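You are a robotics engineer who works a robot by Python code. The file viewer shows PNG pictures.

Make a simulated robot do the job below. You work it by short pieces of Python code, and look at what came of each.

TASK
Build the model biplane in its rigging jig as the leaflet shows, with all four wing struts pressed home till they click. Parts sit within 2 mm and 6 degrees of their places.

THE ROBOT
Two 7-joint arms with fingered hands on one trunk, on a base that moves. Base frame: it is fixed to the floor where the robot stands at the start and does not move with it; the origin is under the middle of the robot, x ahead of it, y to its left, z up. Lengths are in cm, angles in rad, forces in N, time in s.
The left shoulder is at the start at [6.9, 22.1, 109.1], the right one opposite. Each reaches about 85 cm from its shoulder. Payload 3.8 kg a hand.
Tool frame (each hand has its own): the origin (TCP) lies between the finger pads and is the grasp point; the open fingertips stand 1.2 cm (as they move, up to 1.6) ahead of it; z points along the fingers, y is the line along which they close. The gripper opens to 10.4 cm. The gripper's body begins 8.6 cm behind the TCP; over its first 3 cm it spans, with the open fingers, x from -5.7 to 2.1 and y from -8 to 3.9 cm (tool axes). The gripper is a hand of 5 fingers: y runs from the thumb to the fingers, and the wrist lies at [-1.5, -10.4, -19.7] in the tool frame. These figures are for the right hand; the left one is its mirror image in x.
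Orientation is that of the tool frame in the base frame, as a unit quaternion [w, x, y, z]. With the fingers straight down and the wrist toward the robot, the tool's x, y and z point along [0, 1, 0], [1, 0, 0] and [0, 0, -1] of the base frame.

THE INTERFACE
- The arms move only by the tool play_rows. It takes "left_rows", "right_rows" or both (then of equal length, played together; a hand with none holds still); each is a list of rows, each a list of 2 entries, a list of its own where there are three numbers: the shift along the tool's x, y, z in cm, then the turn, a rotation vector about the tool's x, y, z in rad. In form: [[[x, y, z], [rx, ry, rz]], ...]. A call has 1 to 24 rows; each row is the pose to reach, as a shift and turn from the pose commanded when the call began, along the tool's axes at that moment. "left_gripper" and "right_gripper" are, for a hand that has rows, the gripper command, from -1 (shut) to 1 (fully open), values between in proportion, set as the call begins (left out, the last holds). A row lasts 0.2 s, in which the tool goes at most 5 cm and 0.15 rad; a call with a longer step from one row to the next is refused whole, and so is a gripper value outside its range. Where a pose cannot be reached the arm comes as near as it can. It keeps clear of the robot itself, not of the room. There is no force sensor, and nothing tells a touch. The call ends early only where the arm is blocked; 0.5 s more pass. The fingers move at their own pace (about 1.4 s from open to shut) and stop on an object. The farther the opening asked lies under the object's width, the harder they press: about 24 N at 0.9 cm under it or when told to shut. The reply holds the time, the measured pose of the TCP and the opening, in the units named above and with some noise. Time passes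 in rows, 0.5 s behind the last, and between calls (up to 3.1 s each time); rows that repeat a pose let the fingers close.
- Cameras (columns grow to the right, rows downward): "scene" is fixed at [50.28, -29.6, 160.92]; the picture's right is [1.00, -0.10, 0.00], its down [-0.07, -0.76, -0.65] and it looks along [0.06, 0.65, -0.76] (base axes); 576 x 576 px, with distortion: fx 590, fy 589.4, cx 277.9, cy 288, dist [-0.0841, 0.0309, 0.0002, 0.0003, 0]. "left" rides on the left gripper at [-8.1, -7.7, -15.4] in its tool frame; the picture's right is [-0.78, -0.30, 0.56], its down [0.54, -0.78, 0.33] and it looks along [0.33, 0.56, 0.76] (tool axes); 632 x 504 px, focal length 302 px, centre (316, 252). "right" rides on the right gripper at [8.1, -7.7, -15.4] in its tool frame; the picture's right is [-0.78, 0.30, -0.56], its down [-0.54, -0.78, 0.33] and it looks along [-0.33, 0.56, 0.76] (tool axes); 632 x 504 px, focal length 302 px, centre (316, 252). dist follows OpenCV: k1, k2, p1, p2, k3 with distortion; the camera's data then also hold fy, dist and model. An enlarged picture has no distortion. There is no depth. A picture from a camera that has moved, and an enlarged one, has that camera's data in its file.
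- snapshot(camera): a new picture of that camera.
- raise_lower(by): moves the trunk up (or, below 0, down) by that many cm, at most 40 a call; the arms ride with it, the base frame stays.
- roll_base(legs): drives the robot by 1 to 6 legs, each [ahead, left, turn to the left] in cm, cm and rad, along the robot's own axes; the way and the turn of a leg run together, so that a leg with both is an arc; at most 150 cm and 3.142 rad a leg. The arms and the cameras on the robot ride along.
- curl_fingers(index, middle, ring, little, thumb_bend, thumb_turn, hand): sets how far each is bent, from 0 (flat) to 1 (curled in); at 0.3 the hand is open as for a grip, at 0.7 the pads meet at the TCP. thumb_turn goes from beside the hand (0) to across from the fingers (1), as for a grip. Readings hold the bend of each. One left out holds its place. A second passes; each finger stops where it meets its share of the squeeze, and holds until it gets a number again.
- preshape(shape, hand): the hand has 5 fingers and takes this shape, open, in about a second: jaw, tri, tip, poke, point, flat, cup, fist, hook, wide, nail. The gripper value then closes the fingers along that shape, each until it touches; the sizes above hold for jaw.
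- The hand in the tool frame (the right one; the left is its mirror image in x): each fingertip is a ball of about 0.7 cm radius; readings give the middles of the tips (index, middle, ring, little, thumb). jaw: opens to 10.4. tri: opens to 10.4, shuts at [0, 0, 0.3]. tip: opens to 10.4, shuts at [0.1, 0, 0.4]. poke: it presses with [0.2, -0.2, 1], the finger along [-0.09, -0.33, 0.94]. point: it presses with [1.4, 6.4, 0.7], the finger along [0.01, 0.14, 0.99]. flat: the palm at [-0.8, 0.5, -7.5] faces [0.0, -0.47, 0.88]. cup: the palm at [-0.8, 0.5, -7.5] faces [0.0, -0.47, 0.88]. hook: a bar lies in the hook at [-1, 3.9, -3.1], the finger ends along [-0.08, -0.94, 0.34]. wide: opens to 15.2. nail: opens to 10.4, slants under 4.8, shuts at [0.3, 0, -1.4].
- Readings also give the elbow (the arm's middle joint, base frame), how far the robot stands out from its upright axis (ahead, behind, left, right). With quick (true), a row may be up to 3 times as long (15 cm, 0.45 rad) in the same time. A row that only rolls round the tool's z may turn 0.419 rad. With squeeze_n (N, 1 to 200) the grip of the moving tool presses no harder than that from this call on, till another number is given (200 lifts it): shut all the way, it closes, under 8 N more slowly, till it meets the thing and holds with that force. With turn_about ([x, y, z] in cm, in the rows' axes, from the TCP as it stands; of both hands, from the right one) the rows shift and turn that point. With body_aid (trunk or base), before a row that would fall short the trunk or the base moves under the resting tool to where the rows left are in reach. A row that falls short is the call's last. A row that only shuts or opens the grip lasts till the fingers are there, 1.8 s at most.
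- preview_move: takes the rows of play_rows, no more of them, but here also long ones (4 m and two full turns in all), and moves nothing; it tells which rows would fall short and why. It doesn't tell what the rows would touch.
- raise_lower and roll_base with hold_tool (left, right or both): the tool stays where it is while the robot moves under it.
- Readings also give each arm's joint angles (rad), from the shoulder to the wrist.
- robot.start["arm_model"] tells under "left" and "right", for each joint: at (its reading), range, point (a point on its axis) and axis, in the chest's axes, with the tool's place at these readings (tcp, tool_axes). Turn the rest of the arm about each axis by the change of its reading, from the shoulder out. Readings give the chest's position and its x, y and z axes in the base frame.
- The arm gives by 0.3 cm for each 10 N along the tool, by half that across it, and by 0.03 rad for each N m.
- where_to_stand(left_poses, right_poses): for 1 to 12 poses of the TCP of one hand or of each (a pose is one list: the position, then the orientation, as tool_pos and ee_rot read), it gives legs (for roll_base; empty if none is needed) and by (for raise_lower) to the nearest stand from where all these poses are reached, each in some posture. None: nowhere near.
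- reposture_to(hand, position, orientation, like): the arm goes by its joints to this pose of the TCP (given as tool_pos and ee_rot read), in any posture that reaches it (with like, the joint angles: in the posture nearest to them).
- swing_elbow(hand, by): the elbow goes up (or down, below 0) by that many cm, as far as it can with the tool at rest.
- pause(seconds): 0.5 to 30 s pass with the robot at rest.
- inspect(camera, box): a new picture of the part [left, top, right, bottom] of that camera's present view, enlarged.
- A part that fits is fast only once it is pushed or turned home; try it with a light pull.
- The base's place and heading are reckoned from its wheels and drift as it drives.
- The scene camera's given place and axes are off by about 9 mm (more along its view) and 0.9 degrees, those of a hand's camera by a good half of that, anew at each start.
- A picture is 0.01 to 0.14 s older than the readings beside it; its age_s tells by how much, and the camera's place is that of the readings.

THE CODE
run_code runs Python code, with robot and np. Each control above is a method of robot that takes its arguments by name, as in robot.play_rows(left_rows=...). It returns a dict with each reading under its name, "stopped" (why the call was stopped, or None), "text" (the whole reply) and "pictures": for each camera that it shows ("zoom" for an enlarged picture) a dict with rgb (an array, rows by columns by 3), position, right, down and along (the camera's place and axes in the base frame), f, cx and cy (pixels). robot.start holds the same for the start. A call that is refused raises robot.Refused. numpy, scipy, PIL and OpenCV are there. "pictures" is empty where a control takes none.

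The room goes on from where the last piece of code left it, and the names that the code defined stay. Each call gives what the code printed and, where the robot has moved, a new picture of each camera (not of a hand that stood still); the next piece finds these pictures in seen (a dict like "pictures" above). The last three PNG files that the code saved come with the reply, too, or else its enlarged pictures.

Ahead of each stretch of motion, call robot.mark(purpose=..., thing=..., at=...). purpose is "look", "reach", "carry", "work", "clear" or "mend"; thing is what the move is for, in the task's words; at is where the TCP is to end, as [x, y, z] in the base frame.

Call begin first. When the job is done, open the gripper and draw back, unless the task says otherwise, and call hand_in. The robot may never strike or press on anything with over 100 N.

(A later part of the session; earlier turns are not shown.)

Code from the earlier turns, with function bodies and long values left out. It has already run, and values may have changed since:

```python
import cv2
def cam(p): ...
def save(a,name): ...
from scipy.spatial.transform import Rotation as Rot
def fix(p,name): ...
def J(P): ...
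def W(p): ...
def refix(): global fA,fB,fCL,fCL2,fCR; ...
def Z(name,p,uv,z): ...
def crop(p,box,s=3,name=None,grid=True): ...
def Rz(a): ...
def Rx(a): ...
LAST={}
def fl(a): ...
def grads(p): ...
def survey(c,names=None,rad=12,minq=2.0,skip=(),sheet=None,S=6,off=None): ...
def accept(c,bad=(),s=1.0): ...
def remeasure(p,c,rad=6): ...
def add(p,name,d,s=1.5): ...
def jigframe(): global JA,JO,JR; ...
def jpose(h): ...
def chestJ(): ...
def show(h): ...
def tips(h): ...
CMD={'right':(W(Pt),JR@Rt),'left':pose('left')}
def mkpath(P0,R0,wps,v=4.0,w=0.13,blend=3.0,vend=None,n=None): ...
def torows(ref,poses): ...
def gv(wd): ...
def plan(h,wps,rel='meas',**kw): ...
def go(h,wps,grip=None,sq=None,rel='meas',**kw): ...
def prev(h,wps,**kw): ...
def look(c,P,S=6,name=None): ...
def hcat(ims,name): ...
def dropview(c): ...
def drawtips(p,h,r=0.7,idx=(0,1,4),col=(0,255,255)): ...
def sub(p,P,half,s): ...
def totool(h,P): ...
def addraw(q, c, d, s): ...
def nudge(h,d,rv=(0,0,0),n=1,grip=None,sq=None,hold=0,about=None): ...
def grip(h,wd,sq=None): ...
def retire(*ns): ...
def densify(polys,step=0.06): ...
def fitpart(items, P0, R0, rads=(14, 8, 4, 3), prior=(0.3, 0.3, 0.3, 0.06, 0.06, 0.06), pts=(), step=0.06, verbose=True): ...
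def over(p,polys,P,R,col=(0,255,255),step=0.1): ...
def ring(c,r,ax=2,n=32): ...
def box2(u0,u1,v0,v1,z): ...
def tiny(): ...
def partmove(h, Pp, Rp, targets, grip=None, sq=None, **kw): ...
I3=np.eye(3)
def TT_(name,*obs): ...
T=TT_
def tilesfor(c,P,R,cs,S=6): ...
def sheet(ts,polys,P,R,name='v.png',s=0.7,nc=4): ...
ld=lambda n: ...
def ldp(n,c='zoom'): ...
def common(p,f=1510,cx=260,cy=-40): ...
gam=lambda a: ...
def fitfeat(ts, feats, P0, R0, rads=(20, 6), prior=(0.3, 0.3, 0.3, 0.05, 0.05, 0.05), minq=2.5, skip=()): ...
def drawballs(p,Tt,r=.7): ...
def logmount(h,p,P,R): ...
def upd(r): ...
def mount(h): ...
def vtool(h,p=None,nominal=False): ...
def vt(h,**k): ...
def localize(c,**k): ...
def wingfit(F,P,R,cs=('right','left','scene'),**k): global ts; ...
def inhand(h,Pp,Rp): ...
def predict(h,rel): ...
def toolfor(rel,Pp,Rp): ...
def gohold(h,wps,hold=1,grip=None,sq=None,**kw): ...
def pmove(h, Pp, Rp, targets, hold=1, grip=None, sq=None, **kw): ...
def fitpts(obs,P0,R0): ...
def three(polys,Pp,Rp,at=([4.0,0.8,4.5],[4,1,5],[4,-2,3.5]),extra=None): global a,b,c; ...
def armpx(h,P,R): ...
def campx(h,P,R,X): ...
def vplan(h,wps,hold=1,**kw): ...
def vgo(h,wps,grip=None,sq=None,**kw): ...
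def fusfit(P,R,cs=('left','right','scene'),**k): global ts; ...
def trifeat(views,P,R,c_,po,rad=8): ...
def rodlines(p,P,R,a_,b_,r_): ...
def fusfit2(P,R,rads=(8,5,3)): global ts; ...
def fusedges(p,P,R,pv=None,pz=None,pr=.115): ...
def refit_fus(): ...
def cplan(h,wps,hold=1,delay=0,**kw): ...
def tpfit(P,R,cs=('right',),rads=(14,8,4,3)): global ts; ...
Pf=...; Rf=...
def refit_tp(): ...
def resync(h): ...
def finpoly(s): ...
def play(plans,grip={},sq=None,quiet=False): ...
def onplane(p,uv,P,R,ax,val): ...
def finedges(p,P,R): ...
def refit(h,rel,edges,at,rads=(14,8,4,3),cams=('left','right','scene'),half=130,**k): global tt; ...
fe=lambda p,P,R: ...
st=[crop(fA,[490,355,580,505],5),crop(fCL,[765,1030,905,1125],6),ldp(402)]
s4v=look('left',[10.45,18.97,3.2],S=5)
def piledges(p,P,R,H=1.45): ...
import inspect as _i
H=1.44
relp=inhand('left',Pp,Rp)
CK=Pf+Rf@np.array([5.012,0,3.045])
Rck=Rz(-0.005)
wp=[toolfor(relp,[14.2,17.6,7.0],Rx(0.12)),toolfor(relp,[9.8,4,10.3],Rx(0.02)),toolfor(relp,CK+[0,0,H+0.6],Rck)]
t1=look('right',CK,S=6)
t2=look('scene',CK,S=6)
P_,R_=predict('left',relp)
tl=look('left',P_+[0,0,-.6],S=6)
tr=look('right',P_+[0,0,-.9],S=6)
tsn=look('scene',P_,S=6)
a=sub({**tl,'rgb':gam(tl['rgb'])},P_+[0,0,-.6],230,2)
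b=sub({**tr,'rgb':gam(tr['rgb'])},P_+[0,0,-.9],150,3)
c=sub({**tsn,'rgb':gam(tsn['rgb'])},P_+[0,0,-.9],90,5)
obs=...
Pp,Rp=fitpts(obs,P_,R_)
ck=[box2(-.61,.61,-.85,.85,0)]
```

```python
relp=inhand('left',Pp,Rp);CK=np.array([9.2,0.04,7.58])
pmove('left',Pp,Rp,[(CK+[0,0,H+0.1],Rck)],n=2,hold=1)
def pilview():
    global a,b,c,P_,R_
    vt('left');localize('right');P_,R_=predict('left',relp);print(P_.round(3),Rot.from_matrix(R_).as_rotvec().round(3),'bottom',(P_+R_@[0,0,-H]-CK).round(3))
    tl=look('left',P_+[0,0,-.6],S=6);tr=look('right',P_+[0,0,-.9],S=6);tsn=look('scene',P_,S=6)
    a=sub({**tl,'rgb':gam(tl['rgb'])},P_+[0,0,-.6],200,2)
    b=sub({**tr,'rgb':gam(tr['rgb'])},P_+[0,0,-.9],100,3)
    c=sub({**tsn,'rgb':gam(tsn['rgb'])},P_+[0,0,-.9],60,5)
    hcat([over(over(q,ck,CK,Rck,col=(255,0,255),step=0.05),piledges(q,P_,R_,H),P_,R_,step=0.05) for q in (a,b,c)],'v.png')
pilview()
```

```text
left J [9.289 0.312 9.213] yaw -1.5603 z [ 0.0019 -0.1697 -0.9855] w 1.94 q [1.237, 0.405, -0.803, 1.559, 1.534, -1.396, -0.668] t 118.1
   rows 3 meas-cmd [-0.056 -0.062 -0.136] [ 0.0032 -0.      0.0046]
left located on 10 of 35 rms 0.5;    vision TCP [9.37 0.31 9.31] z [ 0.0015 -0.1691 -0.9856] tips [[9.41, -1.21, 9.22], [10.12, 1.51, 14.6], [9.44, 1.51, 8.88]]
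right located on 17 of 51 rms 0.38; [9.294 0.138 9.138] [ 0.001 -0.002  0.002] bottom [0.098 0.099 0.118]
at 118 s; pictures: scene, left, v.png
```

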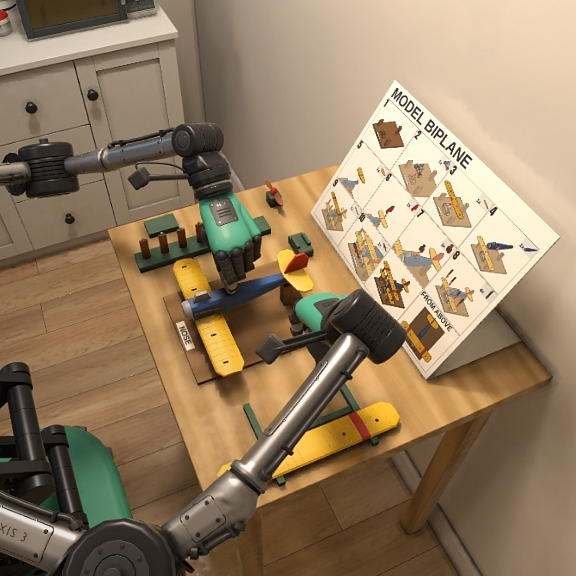

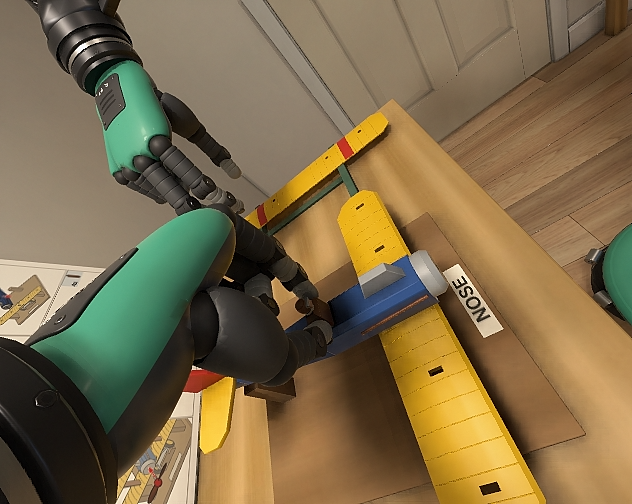

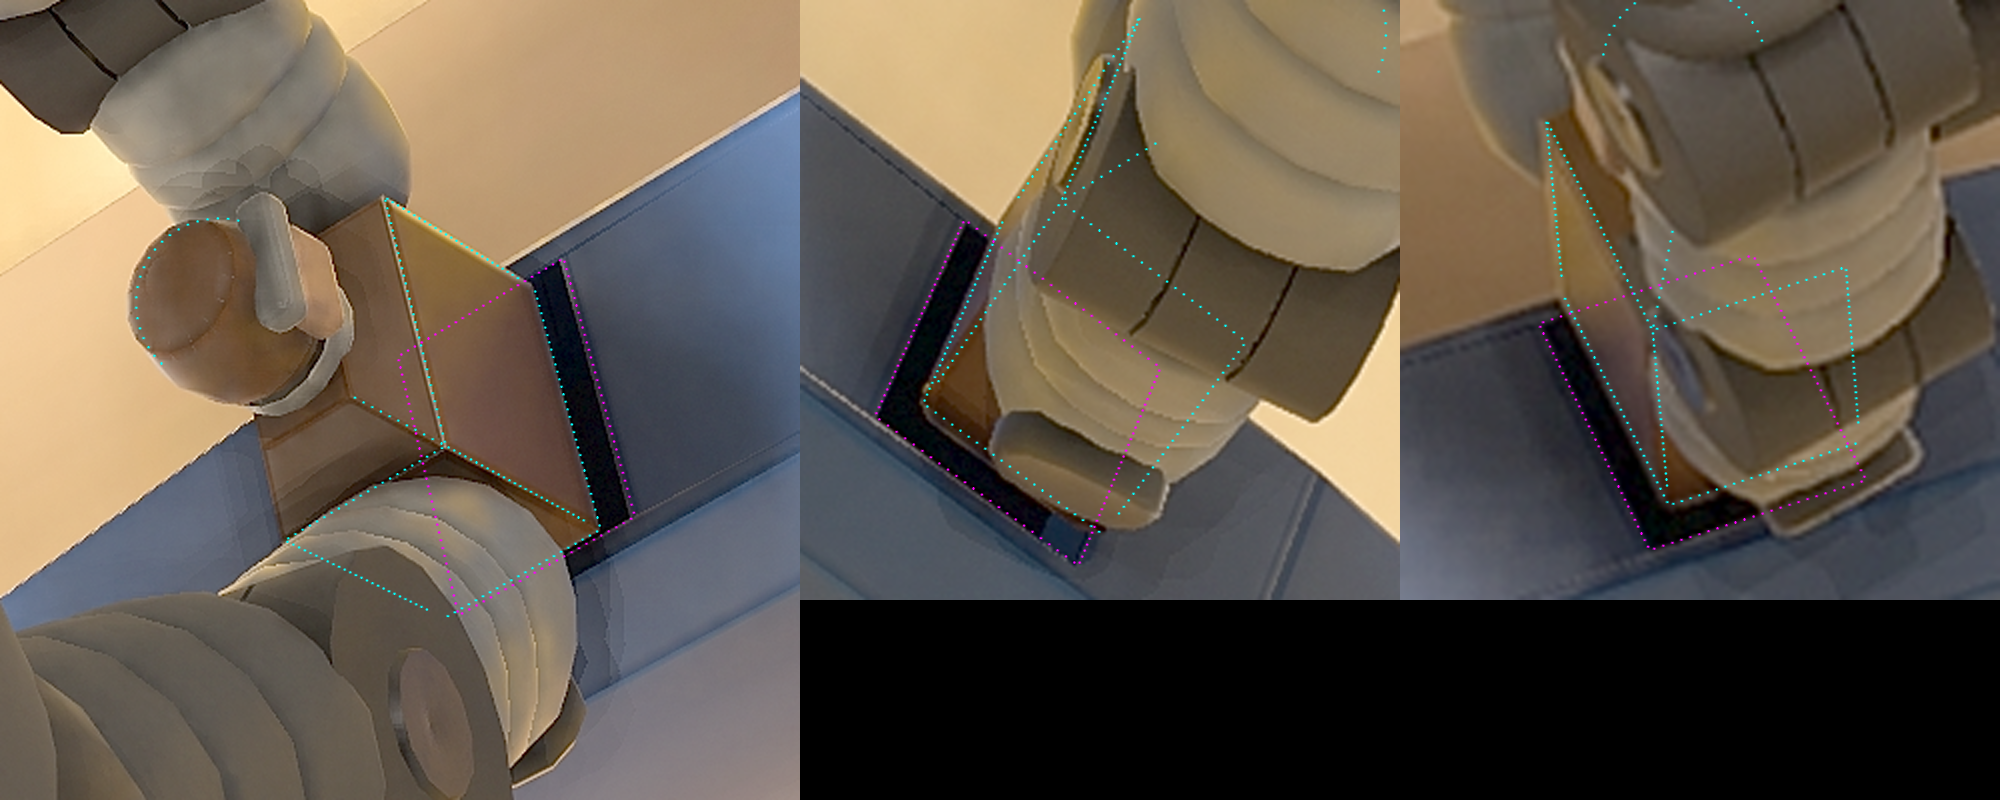

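```python
VLOG=[]
_vt0=vt
def vt(h,**k):
    P,R=_vt0(h,**k);c_=CMD[h];e=P-J(c_[0]);er=Rot.from_matrix(R@(JR.T@c_[1]).T).as_rotvec()
    if not VLOG or VLOG[-1][:2]!=(h,LAST['clock']): VLOG.append((h,LAST['clock'],P,e,er))
    print('   vision-cmd',e.round(3),er.round(4));return P,R
vt('left')
pmove('left',P_,R_,[(CK+[0.012,0.012,H+0.08],Rck),(CK+[0.012,0.012,H-0.3],Rck)],n=4,hold=1,blend=0.05)
pilview()
```

```text
left located on 9 of 35 rms 0.42;    vision TCP [9.368 0.307 9.312] z [ 0.0017 -0.1689 -0.9856] tips [[9.4, -1.21, 9.22], [10.12, 1.51, 14.61], [9.44, 1.51, 8.88]]
   vision-cmd [ 0.023 -0.067 -0.037] [0.0039 0.0002 0.0045]
left J [9.369 0.17  8.823] yaw -1.5699 z [-0.0078 -0.1623 -0.9867] w 1.94 q [1.236, 0.398, -0.81, 1.545, 1.538, -1.401, -0.679] t 119.2
   rows 5 meas-cmd [ 0.105 -0.116 -0.109] [0.0113 0.0055 0.0005]
left located on 8 of 35 rms 0.57;    vision TCP [9.345 0.155 8.848] z [-0.0092 -0.165  -0.9862] tips [[9.37, -1.36, 8.75], [10.15, 1.33, 14.14], [9.42, 1.36, 8.42]]
   vision-cmd [ 0.081 -0.132 -0.083] [0.0086 0.0073 0.0027]
right located on 19 of 51 rms 0.42; [ 9.266 -0.015  8.676] [ 0.005  0.007 -0.007] bottom [ 0.056 -0.049 -0.344]
at 119 s; pictures: scene, left, v.png
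```

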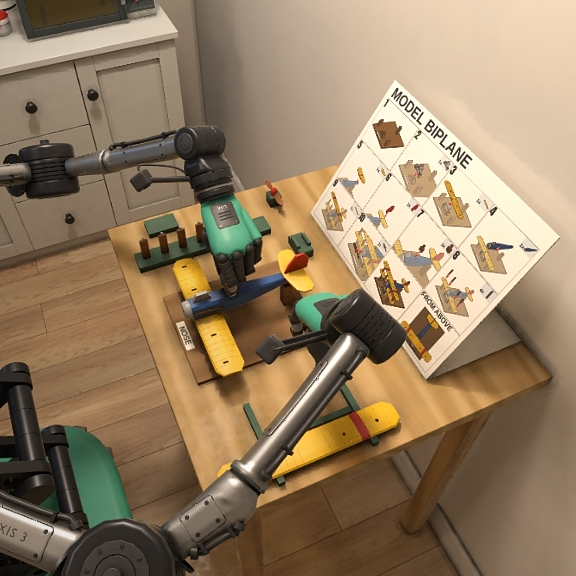

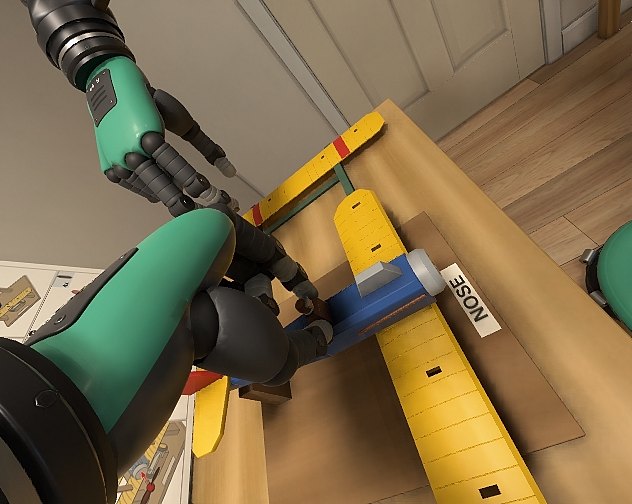

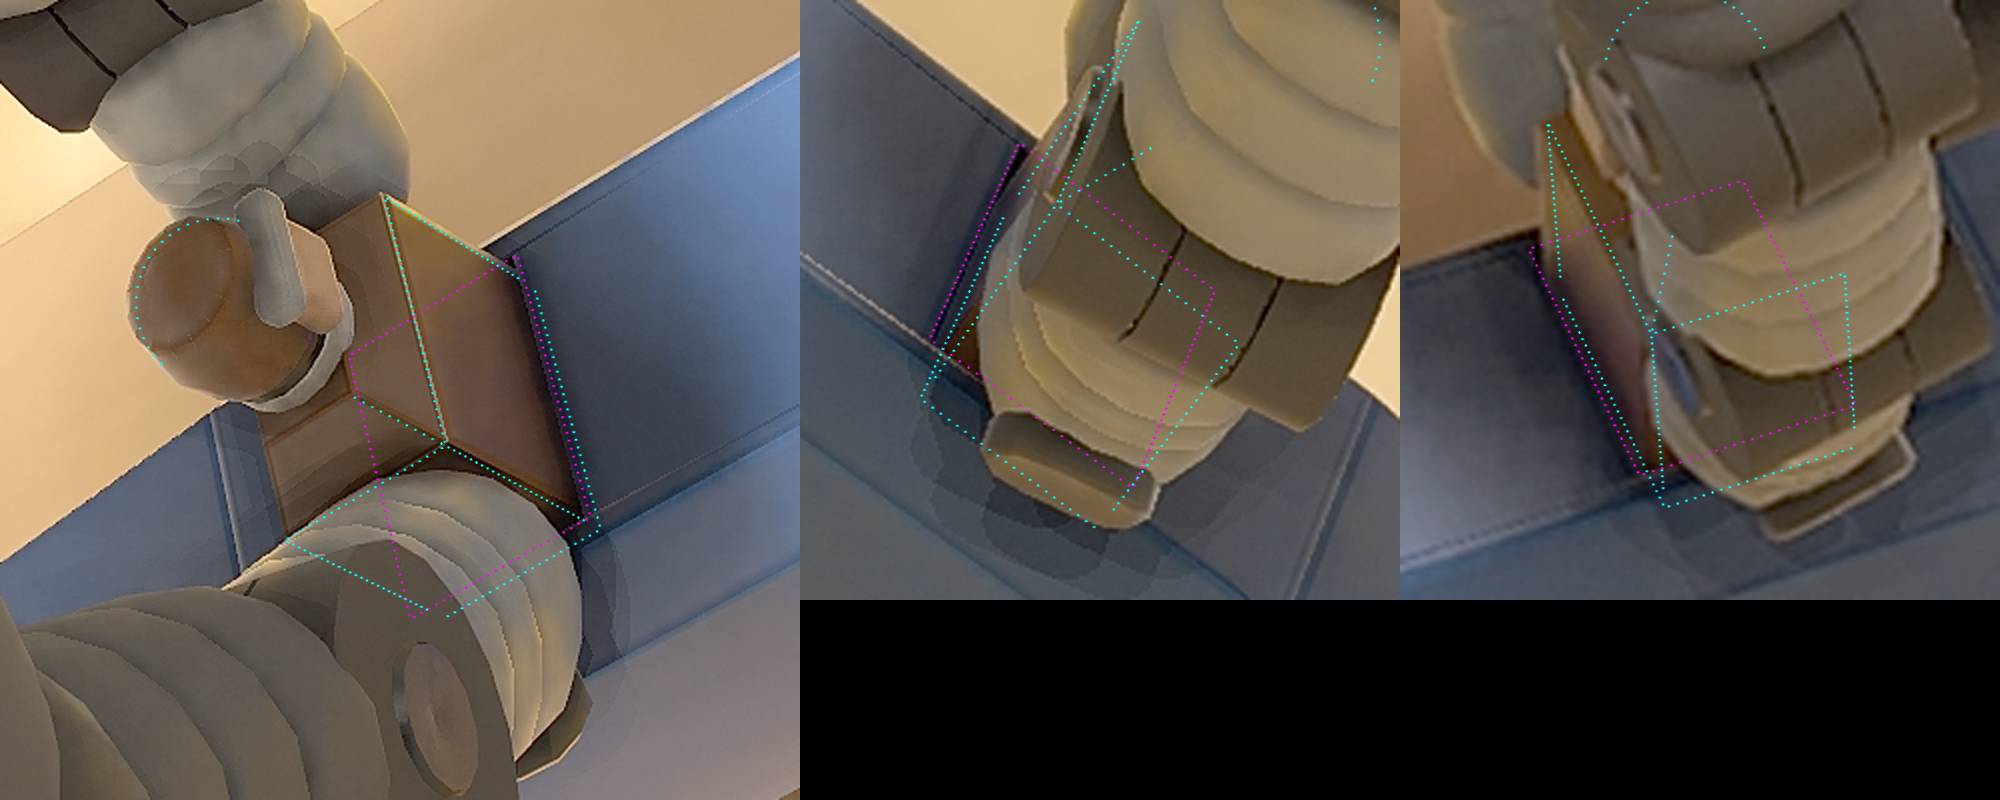

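```python
pmove('left',P_,R_,[(CK+[0.03,-0.02,H-0.6],Rck)],n=2,hold=0)
robot.mark(purpose='clear',thing='pilot',at=fl(LAST['left_tool_pos']))
grip('left',3.4)
vt('left');localize('right')
P_=CK+[0,0,0.21];R_=Rck
tl=look('left',P_+[0,0,0.3],S=6);tr=look('right',P_+[0,0,0.3],S=6);tsn=look('scene',P_,S=6)
a=sub({**tl,'rgb':gam(tl['rgb'])},P_+[0,0,.3],200,2)
b=sub({**tr,'rgb':gam(tr['rgb'])},P_+[0,0,.3],100,3)
c=sub({**tsn,'rgb':gam(tsn['rgb'])},P_+[0,0,.3],60,5)
hcat([over(over(q,ck,CK,Rck,col=(255,0,255),step=0.05),piledges(q,P_,R_,.2),P_,R_,step=0.05) for q in (a,b,c)],'v.png')
```

```text
left J [9.283 0.23  8.583] yaw -1.572 z [-0.006  -0.1746 -0.9846] w 1.94 q [1.222, 0.407, -0.803, 1.559, 1.539, -1.389, -0.686] t 120.1
   rows 2 meas-cmd [ 0.055 -0.091 -0.092] [ 0.0037  0.0102 -0.0032]
left J [9.312 0.22  8.543] yaw -1.572 z [-0.006  -0.1746 -0.9846] w 3.41 q [1.22, 0.405, -0.803, 1.557, 1.539, -1.389, -0.688] t 121.6
   tips [[-0.03, 2.4, 0.38], [0.76, -0.37, -4.72], [0.03, -2.48, 0.3]]
left located on 8 of 35 rms 0.6;    vision TCP [9.23  0.206 8.539] z [-0.0039 -0.1766 -0.9843] tips [[9.2, -2.22, 8.59], [10.01, 1.4, 13.12], [9.25, 2.59, 7.81]]
   vision-cmd [ 0.001 -0.115 -0.135] [0.0017 0.0088 0.0008]
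right located on 18 of 51 rms 0.43;
at 122 s; pictures: scene, left, v.png
```

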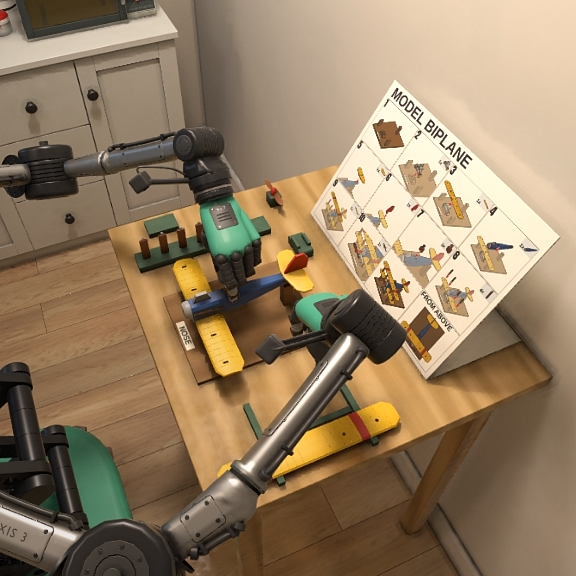

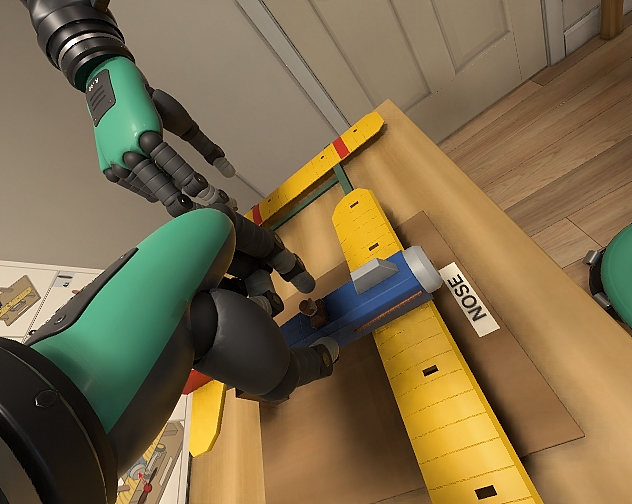

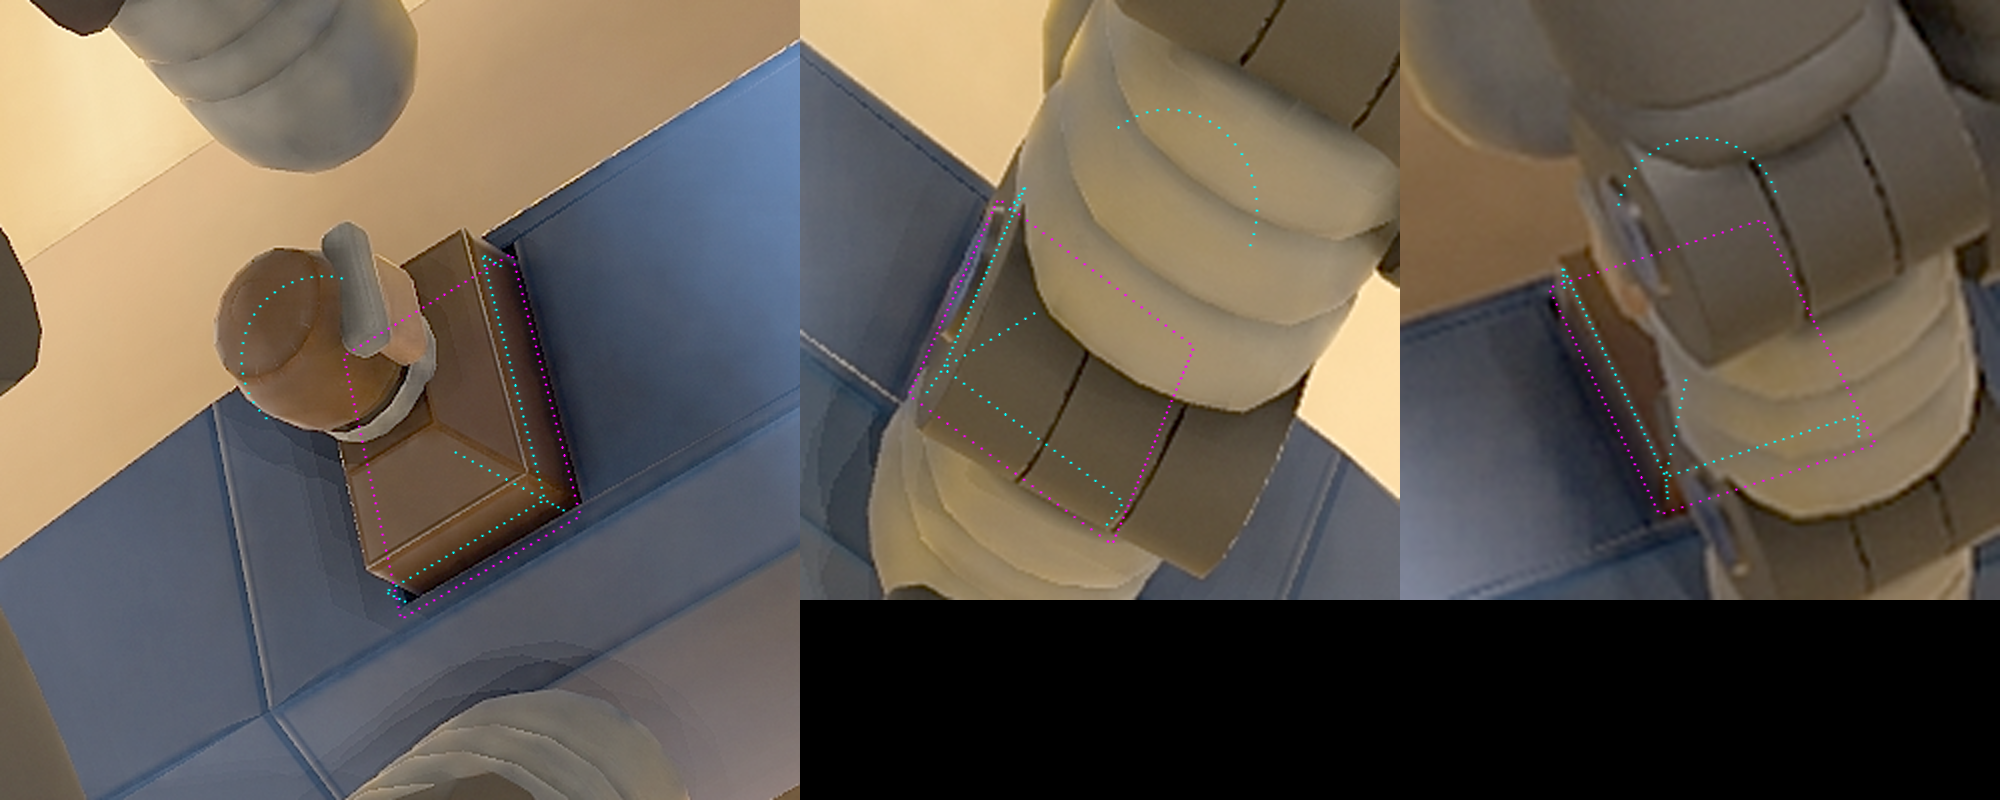

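```python
obs=[(a,(-.54,.79,0),(526,473)),(a,(-.54,-.79,0),(466,229)),(a,(.54,.79,0),(367,569)),(c,(-.54,.79,0),(160,262)),(a,(0,0,1.41),(267,328))]
Pp,Rp=fitpts(obs,P_,R_)
T('top+',a,(526,473),c,(160,262));T('ck f+',a,(583,502),c,(152,290));T('ck f-',a,(513,243),c,(259,515));print()
Pf2,Rf2=fusfit2(Pf,Rf) if False else (Pf,Rf)
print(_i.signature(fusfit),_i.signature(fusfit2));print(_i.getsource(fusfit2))
for nm in ('fA','fB','fCL','fCL2','fCR'): print(nm,type(globals()[nm]), J(globals()[nm]['position']).round(1) if isinstance(globals()[nm],dict) else '')
r=robot.inspect(camera='scene',box=[340,215,480,330]);save(cam(r['pictures']['zoom']),'v1.png')
```

```text
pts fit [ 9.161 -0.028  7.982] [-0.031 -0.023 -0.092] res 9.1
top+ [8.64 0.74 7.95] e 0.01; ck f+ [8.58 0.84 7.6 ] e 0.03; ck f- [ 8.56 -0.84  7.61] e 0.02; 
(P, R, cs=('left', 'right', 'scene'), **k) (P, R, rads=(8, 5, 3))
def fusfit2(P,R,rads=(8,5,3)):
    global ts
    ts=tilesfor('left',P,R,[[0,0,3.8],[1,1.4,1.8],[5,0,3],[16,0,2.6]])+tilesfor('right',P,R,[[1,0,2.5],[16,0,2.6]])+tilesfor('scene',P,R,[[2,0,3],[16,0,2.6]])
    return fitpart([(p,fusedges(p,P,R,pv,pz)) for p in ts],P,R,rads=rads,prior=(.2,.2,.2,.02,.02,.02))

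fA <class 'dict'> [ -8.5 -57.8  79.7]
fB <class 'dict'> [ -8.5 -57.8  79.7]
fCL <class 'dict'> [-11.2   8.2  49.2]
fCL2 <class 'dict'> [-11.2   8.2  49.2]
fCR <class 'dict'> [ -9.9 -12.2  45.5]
at 122 s; pictures: v1.png
```

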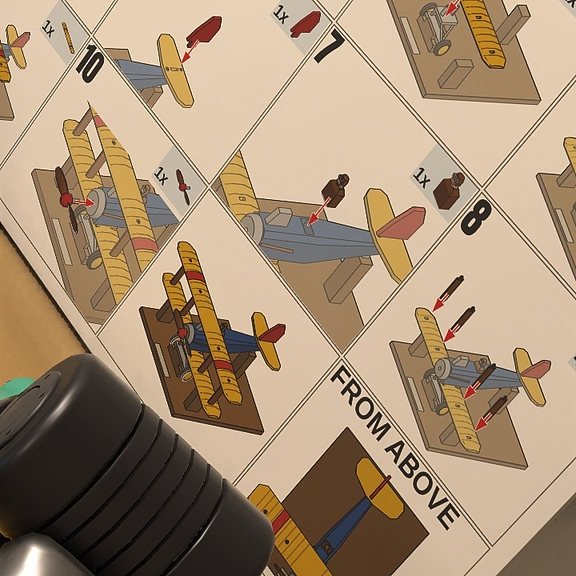

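```python
q=sub({**t2,'rgb':gam(t2['rgb'])},CK,60,7)
fl_=[np.array([[-.61,.85,-d],[.61,.85,-d]]) for d in (1.0,1.1,1.2,1.3)]
q1=sub({**t1,'rgb':gam(gam(t1['rgb']))},CK,84,5)
hcat([over(over(q,ck,CK,Rck,col=(255,0,255),step=0.05),fl_,CK,Rck,step=0.1),over(over(q1,ck,CK,Rck,col=(255,0,255),step=0.05),fl_,CK,Rck,step=0.1)],'v1.png')
Pf2,Rf2=fusfit2(Pf,Rf);print(Pf,Rot.from_matrix(Rf).as_rotvec())
Pp,Rp=fitpart([(t,piledges(t,Pp,Rp,.3)) for t in (tl,)],Pp,Rp,rads=(6,4,3),pts=[(c,(-.54,.79,0),(160,262),3)],prior=(.1,.1,.1,.05,.05,.05))
hcat([over(over(q,ck,Pf2+Rf2@[5.012,0,3.045],Rf2,col=(255,0,255),step=0.05),piledges(q,Pp,Rp,.3),Pp,Rp,step=0.05) for q in (a,c)],'v2.png')
```

```text
part at [4.173 0.085 4.51 ] rot [ 0.0165 -0.0049 -0.0033] sd [0.003 0.005 0.002 0.002 0.    0.   ] inl [0.61, 0.64, 0.5, 0.41, 0.59, 0.47, 0.55, 0.43]
[4.1933 0.0544 4.5334] [-0.0073  0.0008 -0.0062]
part at [ 9.147 -0.055  7.991] rot [-0.0759  0.0015 -0.0346] sd [0.012 0.011 0.023 0.024 0.02  0.014] inl [0.64]
at 122 s; pictures: v1.png, v2.png
```

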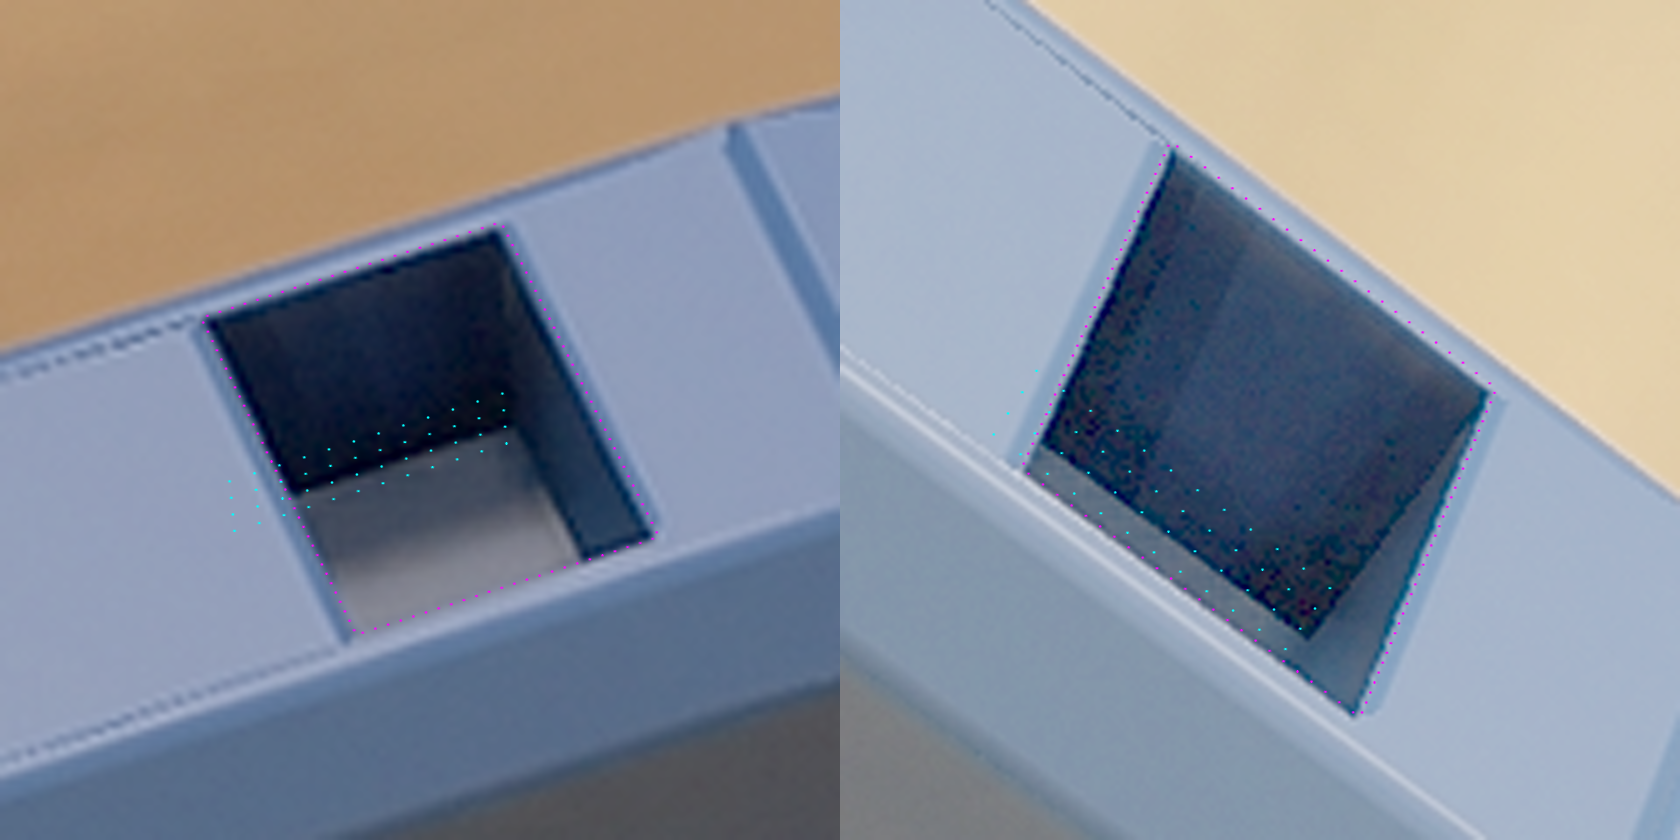

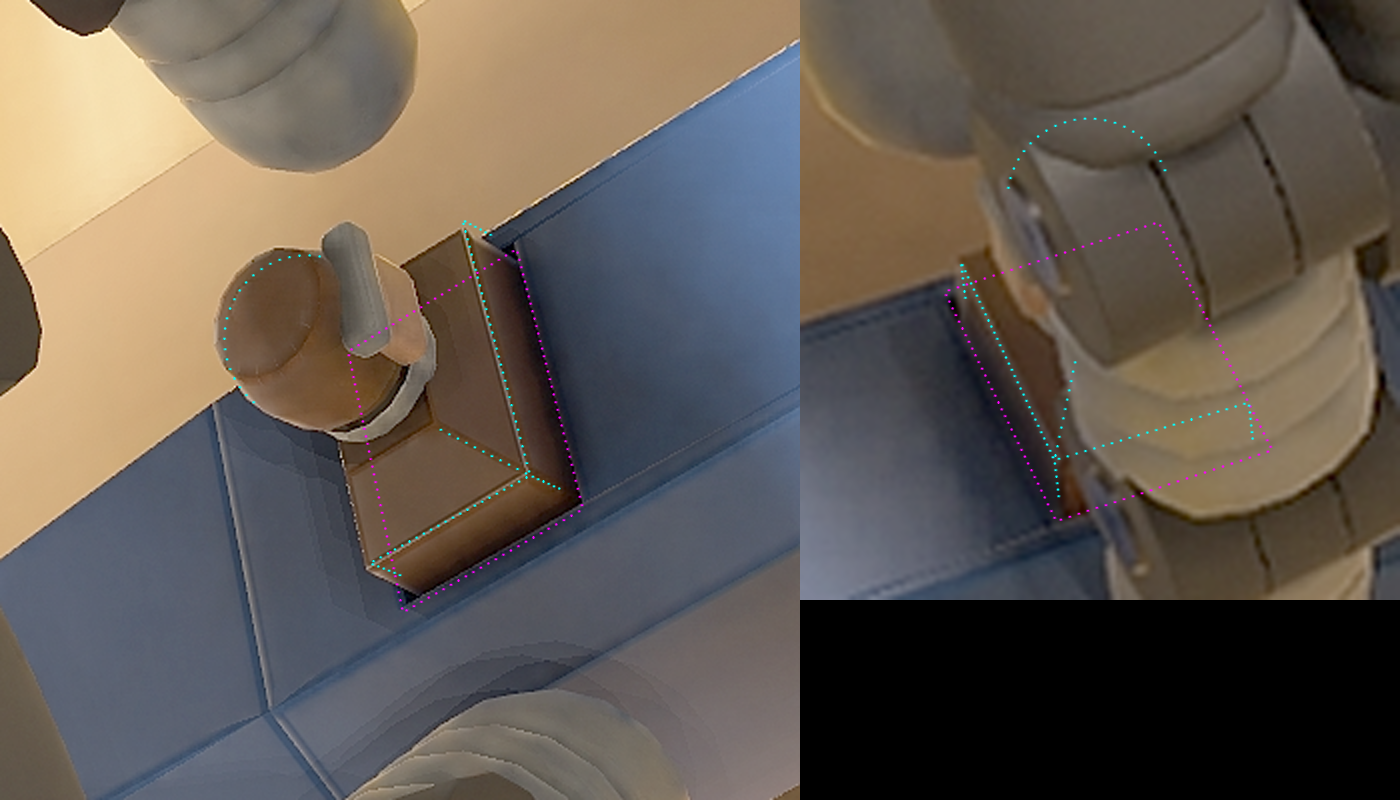

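```python
HP=np.array([14.45,18.8,0.6])
u1=look('right',HP,S=6);u2=look('scene',HP,S=6)
q=sub({**u2,'rgb':gam(gam(u2['rgb']))},HP,60,7);q1=sub({**u1,'rgb':gam(gam(u1['rgb']))},HP,60,7)
hcat([q,q1],'v1.png')
r=robot.inspect(camera='scene',box=[400,240,470,290]);save(cam(r['pictures']['zoom']),'v2.png')
pA=fix(fA,'scene') if False else fA
print(fA['rgb'].shape,fB['rgb'].shape)
```

```text
(1140, 1680, 3) (1200, 1500, 3)
at 122 s; pictures: v1.png, v2.png
```

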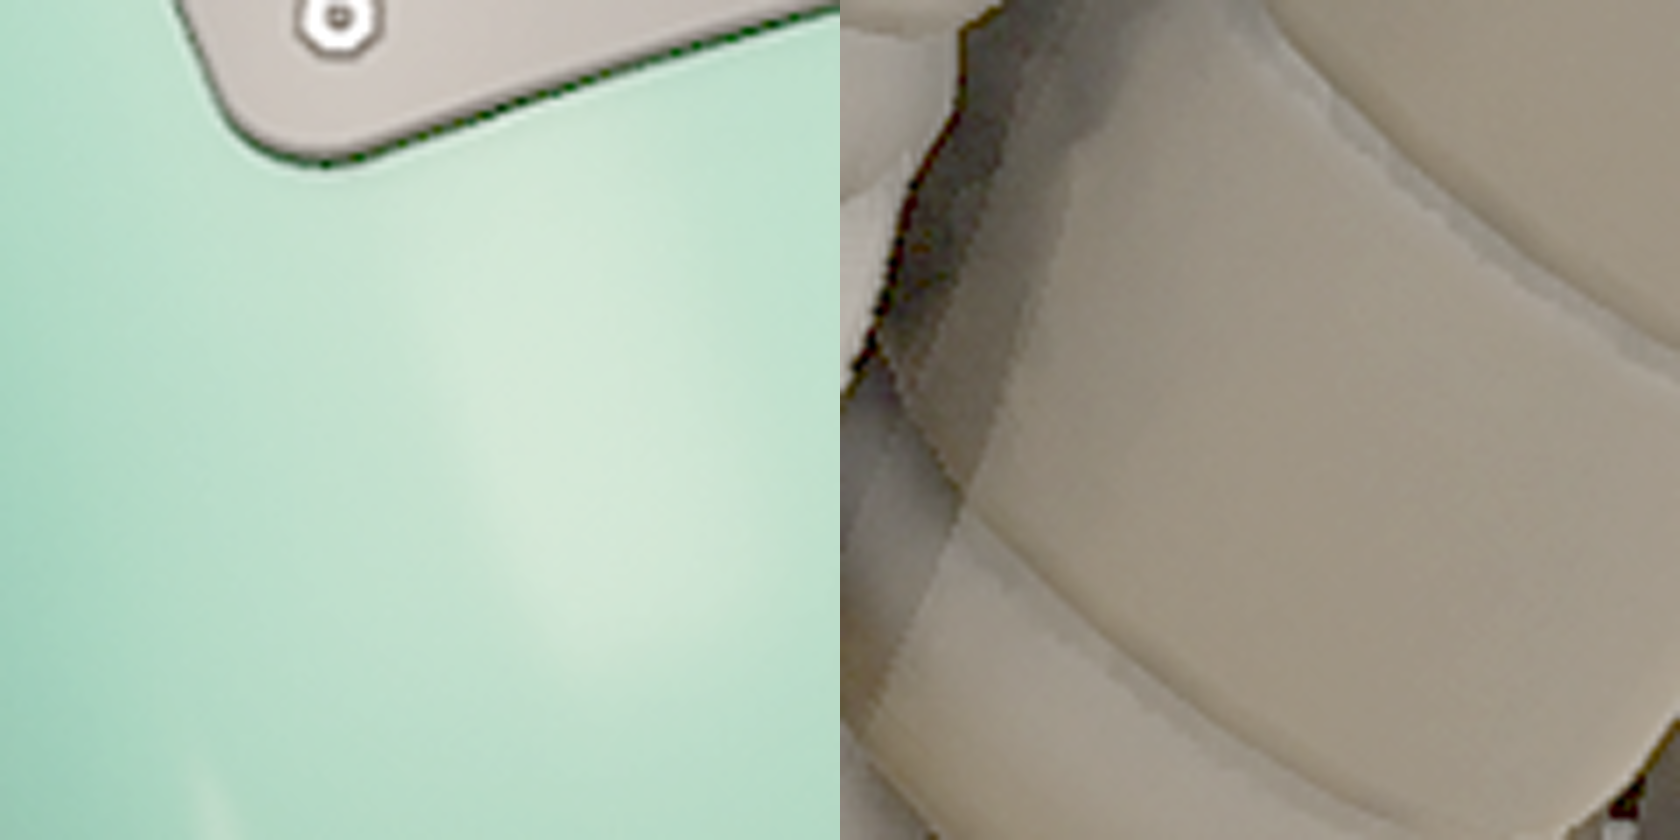

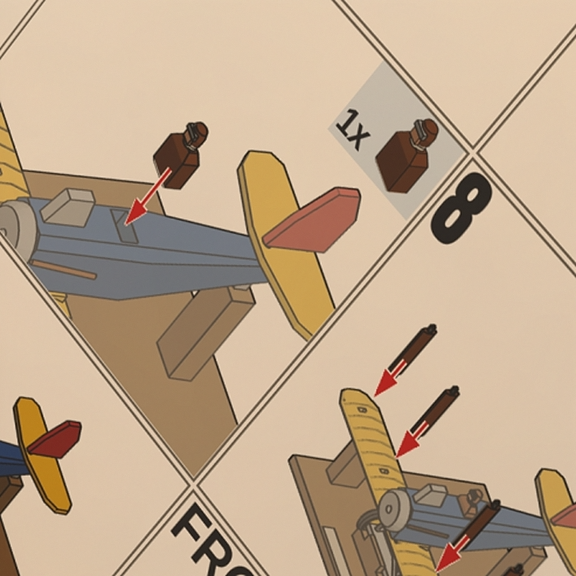

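```python
q=crop({**t1,'rgb':gam(gam(t1['rgb']))},[510,70,630,170],8)
q1=sub({**fA,'rgb':gam(fA['rgb'])},HP+[0,0,1],60,7)
hcat([q,q1],'v1.png')
```

```text
at 122 s; pictures: v1.png
```

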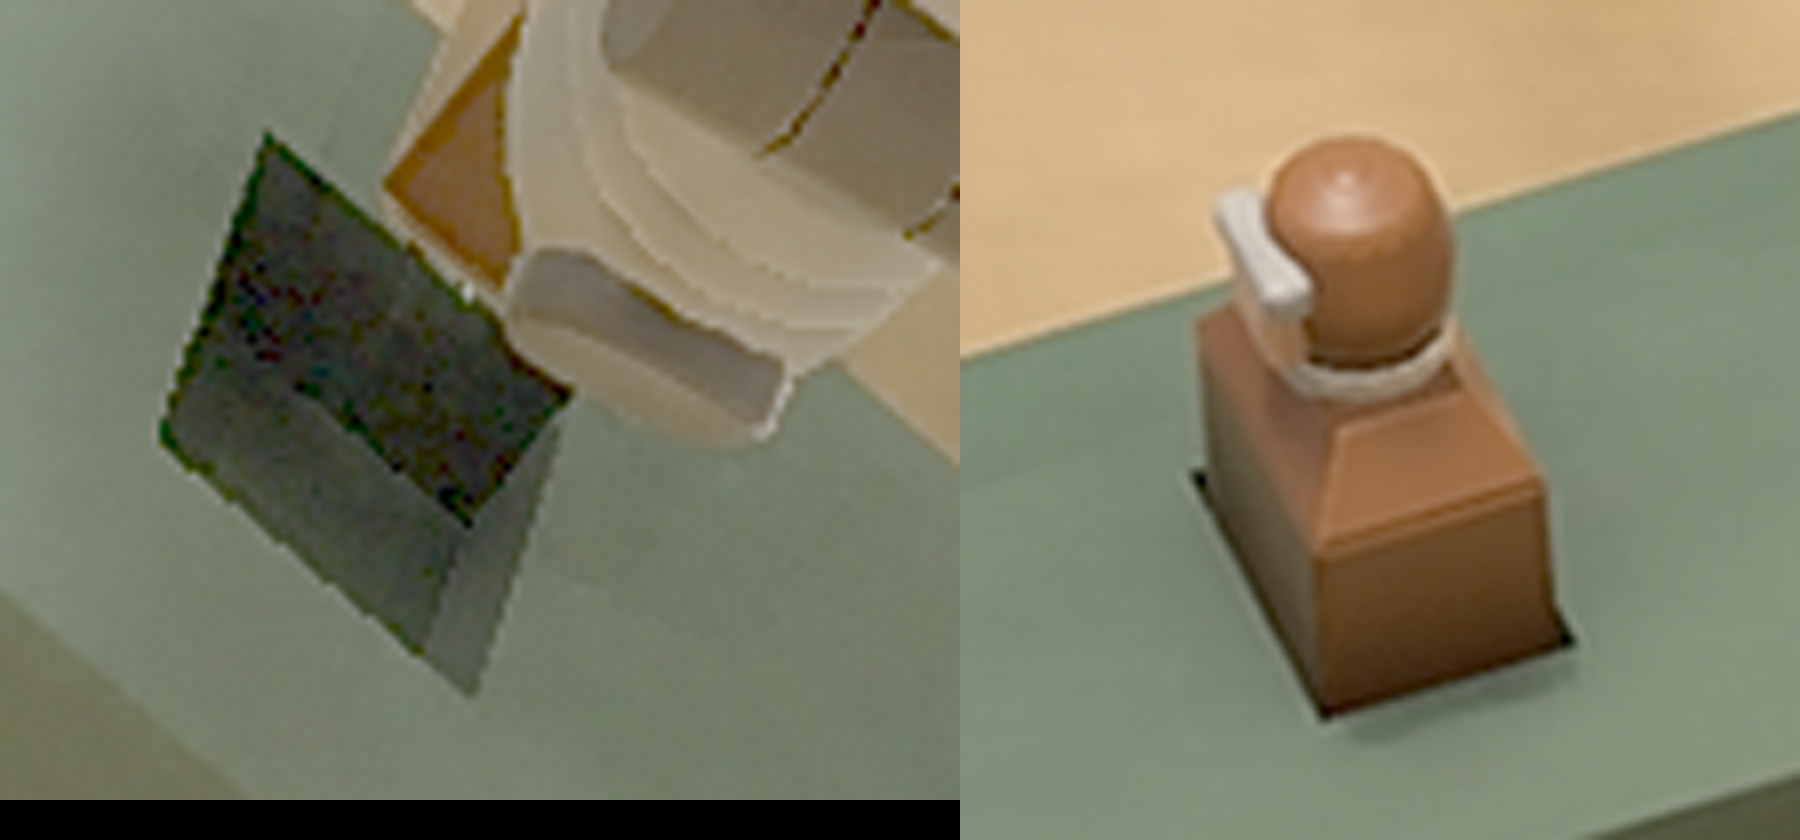

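```python
cs=[Z(n,q,uv,0.6) for n,uv in (('f+',(267,130)),('r+',(574,396)),('r-',(474,698)),('f-',(159,440)))];print()
print(onplane(q,(470,527),np.zeros(3),I3,1,cs[1][1]))
cs2=[Z(n,q1,uv,0.6) for n,uv in (('f+',(230,472)),('f-',(363,723)),('r-',(618,644)))];print()
for uv in((360,562),(583,487),(360,552)): print(onplane(q1,uv,np.zeros(3),I3,1,cs2[1][1]+0.06))
```

```text
f+ [13.81 19.84  0.6 ]
r+ [15.04 19.8   0.6 ]
r- [15.04 18.13  0.6 ]
f- [13.81 18.13  0.6 ]

[15.0449 19.7991  0.0363]
f+ [13.82 19.86  0.6 ]
f- [13.82 18.13  0.6 ]
r- [15.04 18.14  0.6 ]

[13.8918 18.1868  1.5288]
[14.9529 18.1868  1.581 ]
[13.8961 18.1868  1.5896]
at 122 s; pictures: none, as the robot has not moved
```

```python
print(type(s4v),len(s4v),type(st))
SP=[np.array([u,18.97,0.6]) for u in (-0.05,3.45,6.95,10.45)]
u1=look('right',SP[0]+[1.7,0,2.5],S=6);u2=look('scene',SP[1]+[1.7,0,2.5],S=6)
ims=[sub({**t,'rgb':gam(t['rgb'])},SP[3]+[0,0,4.5],100,4) for t in ([s4v] if isinstance(s4v,dict) else s4v)]
hcat(ims,'v1.png');hcat([{**t,'rgb':cv2.resize(gam(t['rgb']),None,fx=1.5,fy=1.5,interpolation=cv2.INTER_CUBIC)} for t in (u1,u2)],'v2.png')
if isinstance(st,dict): print(st.keys())
else: print([ (t['rgb'].shape,J(t['position']).round(1)) if isinstance(t,dict) else t for t in st])
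```

```text
<class 'dict'> 9 <class 'list'>
[((750, 450, 3), array([ -8.5, -57.8,  79.7])), ((570, 840, 3), array([-11.2,   8.2,  49.2])), ((504, 632, 3), array([  4. , -26. ,  16.2]))]
at 122 s; pictures: v1.png, v2.png
```

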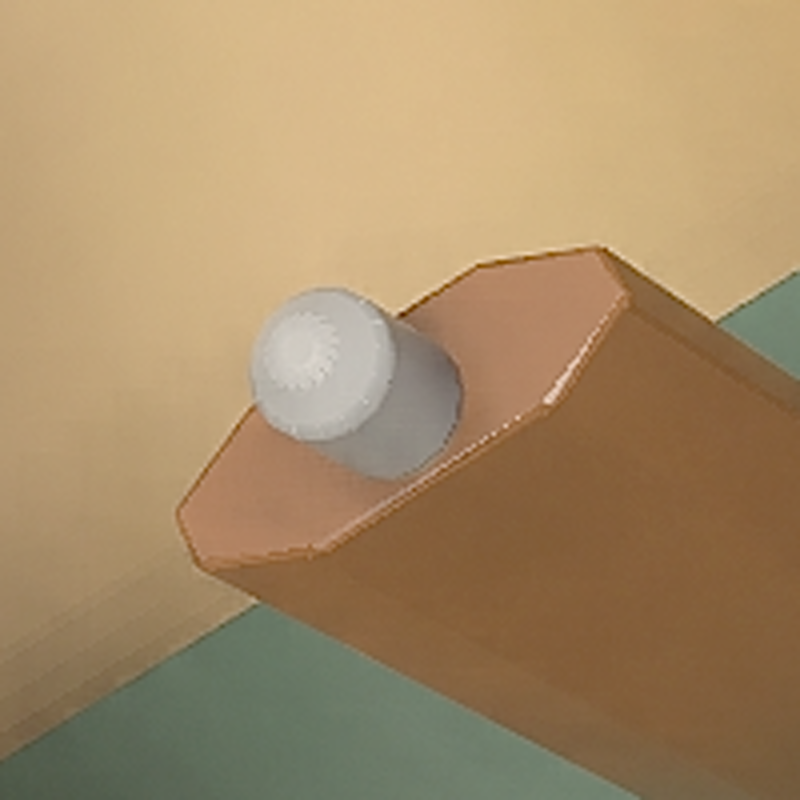

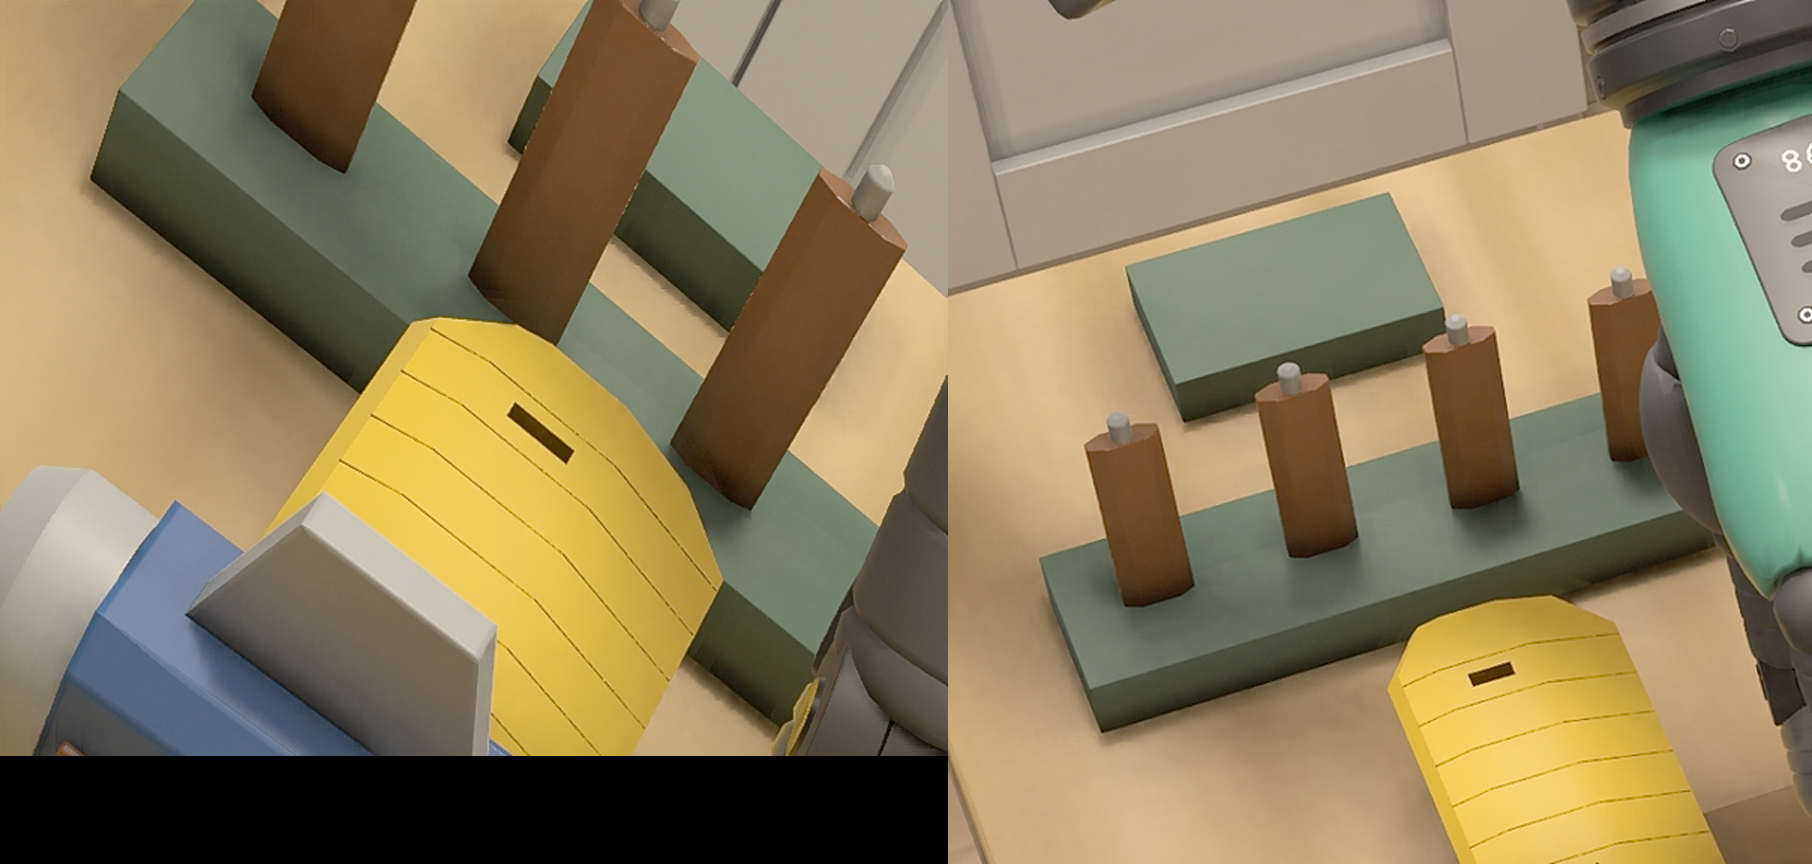

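```python
q=ims[0]
pts=np.array([Z('',q,uv,5.2) for uv in [(176,514),(201,572),(323,556),(553,407),(631,300),(603,245),(476,265)]]);print()
cen=(pts[0]+pts[1]+pts[4]+pts[5])/4;print(cen,(pts-cen).round(3))
for uv in [(305,350)]: print(onplane(q,uv,np.zeros(3),I3,1,cen[1]))
print(onplane(q,(323,364),np.zeros(3),I3,1,cen[1]))
```

```text
[11.17 18.93  5.2 ]
 [11.17 19.13  5.2 ]
 [10.82 19.29  5.2 ]
 [10.03 19.27  5.2 ]
 [ 9.7  19.12  5.2 ]
 [ 9.7  18.93  5.2 ]
 [10.05 18.77  5.2 ]

[10.4349 19.0277  5.2   ] [[ 0.738 -0.094  0.   ]
 [ 0.738  0.105  0.   ]
 [ 0.384  0.263  0.   ]
 [-0.406  0.243  0.   ]
 [-0.739  0.089  0.   ]
 [-0.737 -0.101  0.   ]
 [-0.381 -0.26   0.   ]]
[10.4273 19.0277  5.7955]
[10.4361 19.0277  5.6716]
at 122 s; pictures: none, as the robot has not moved
```

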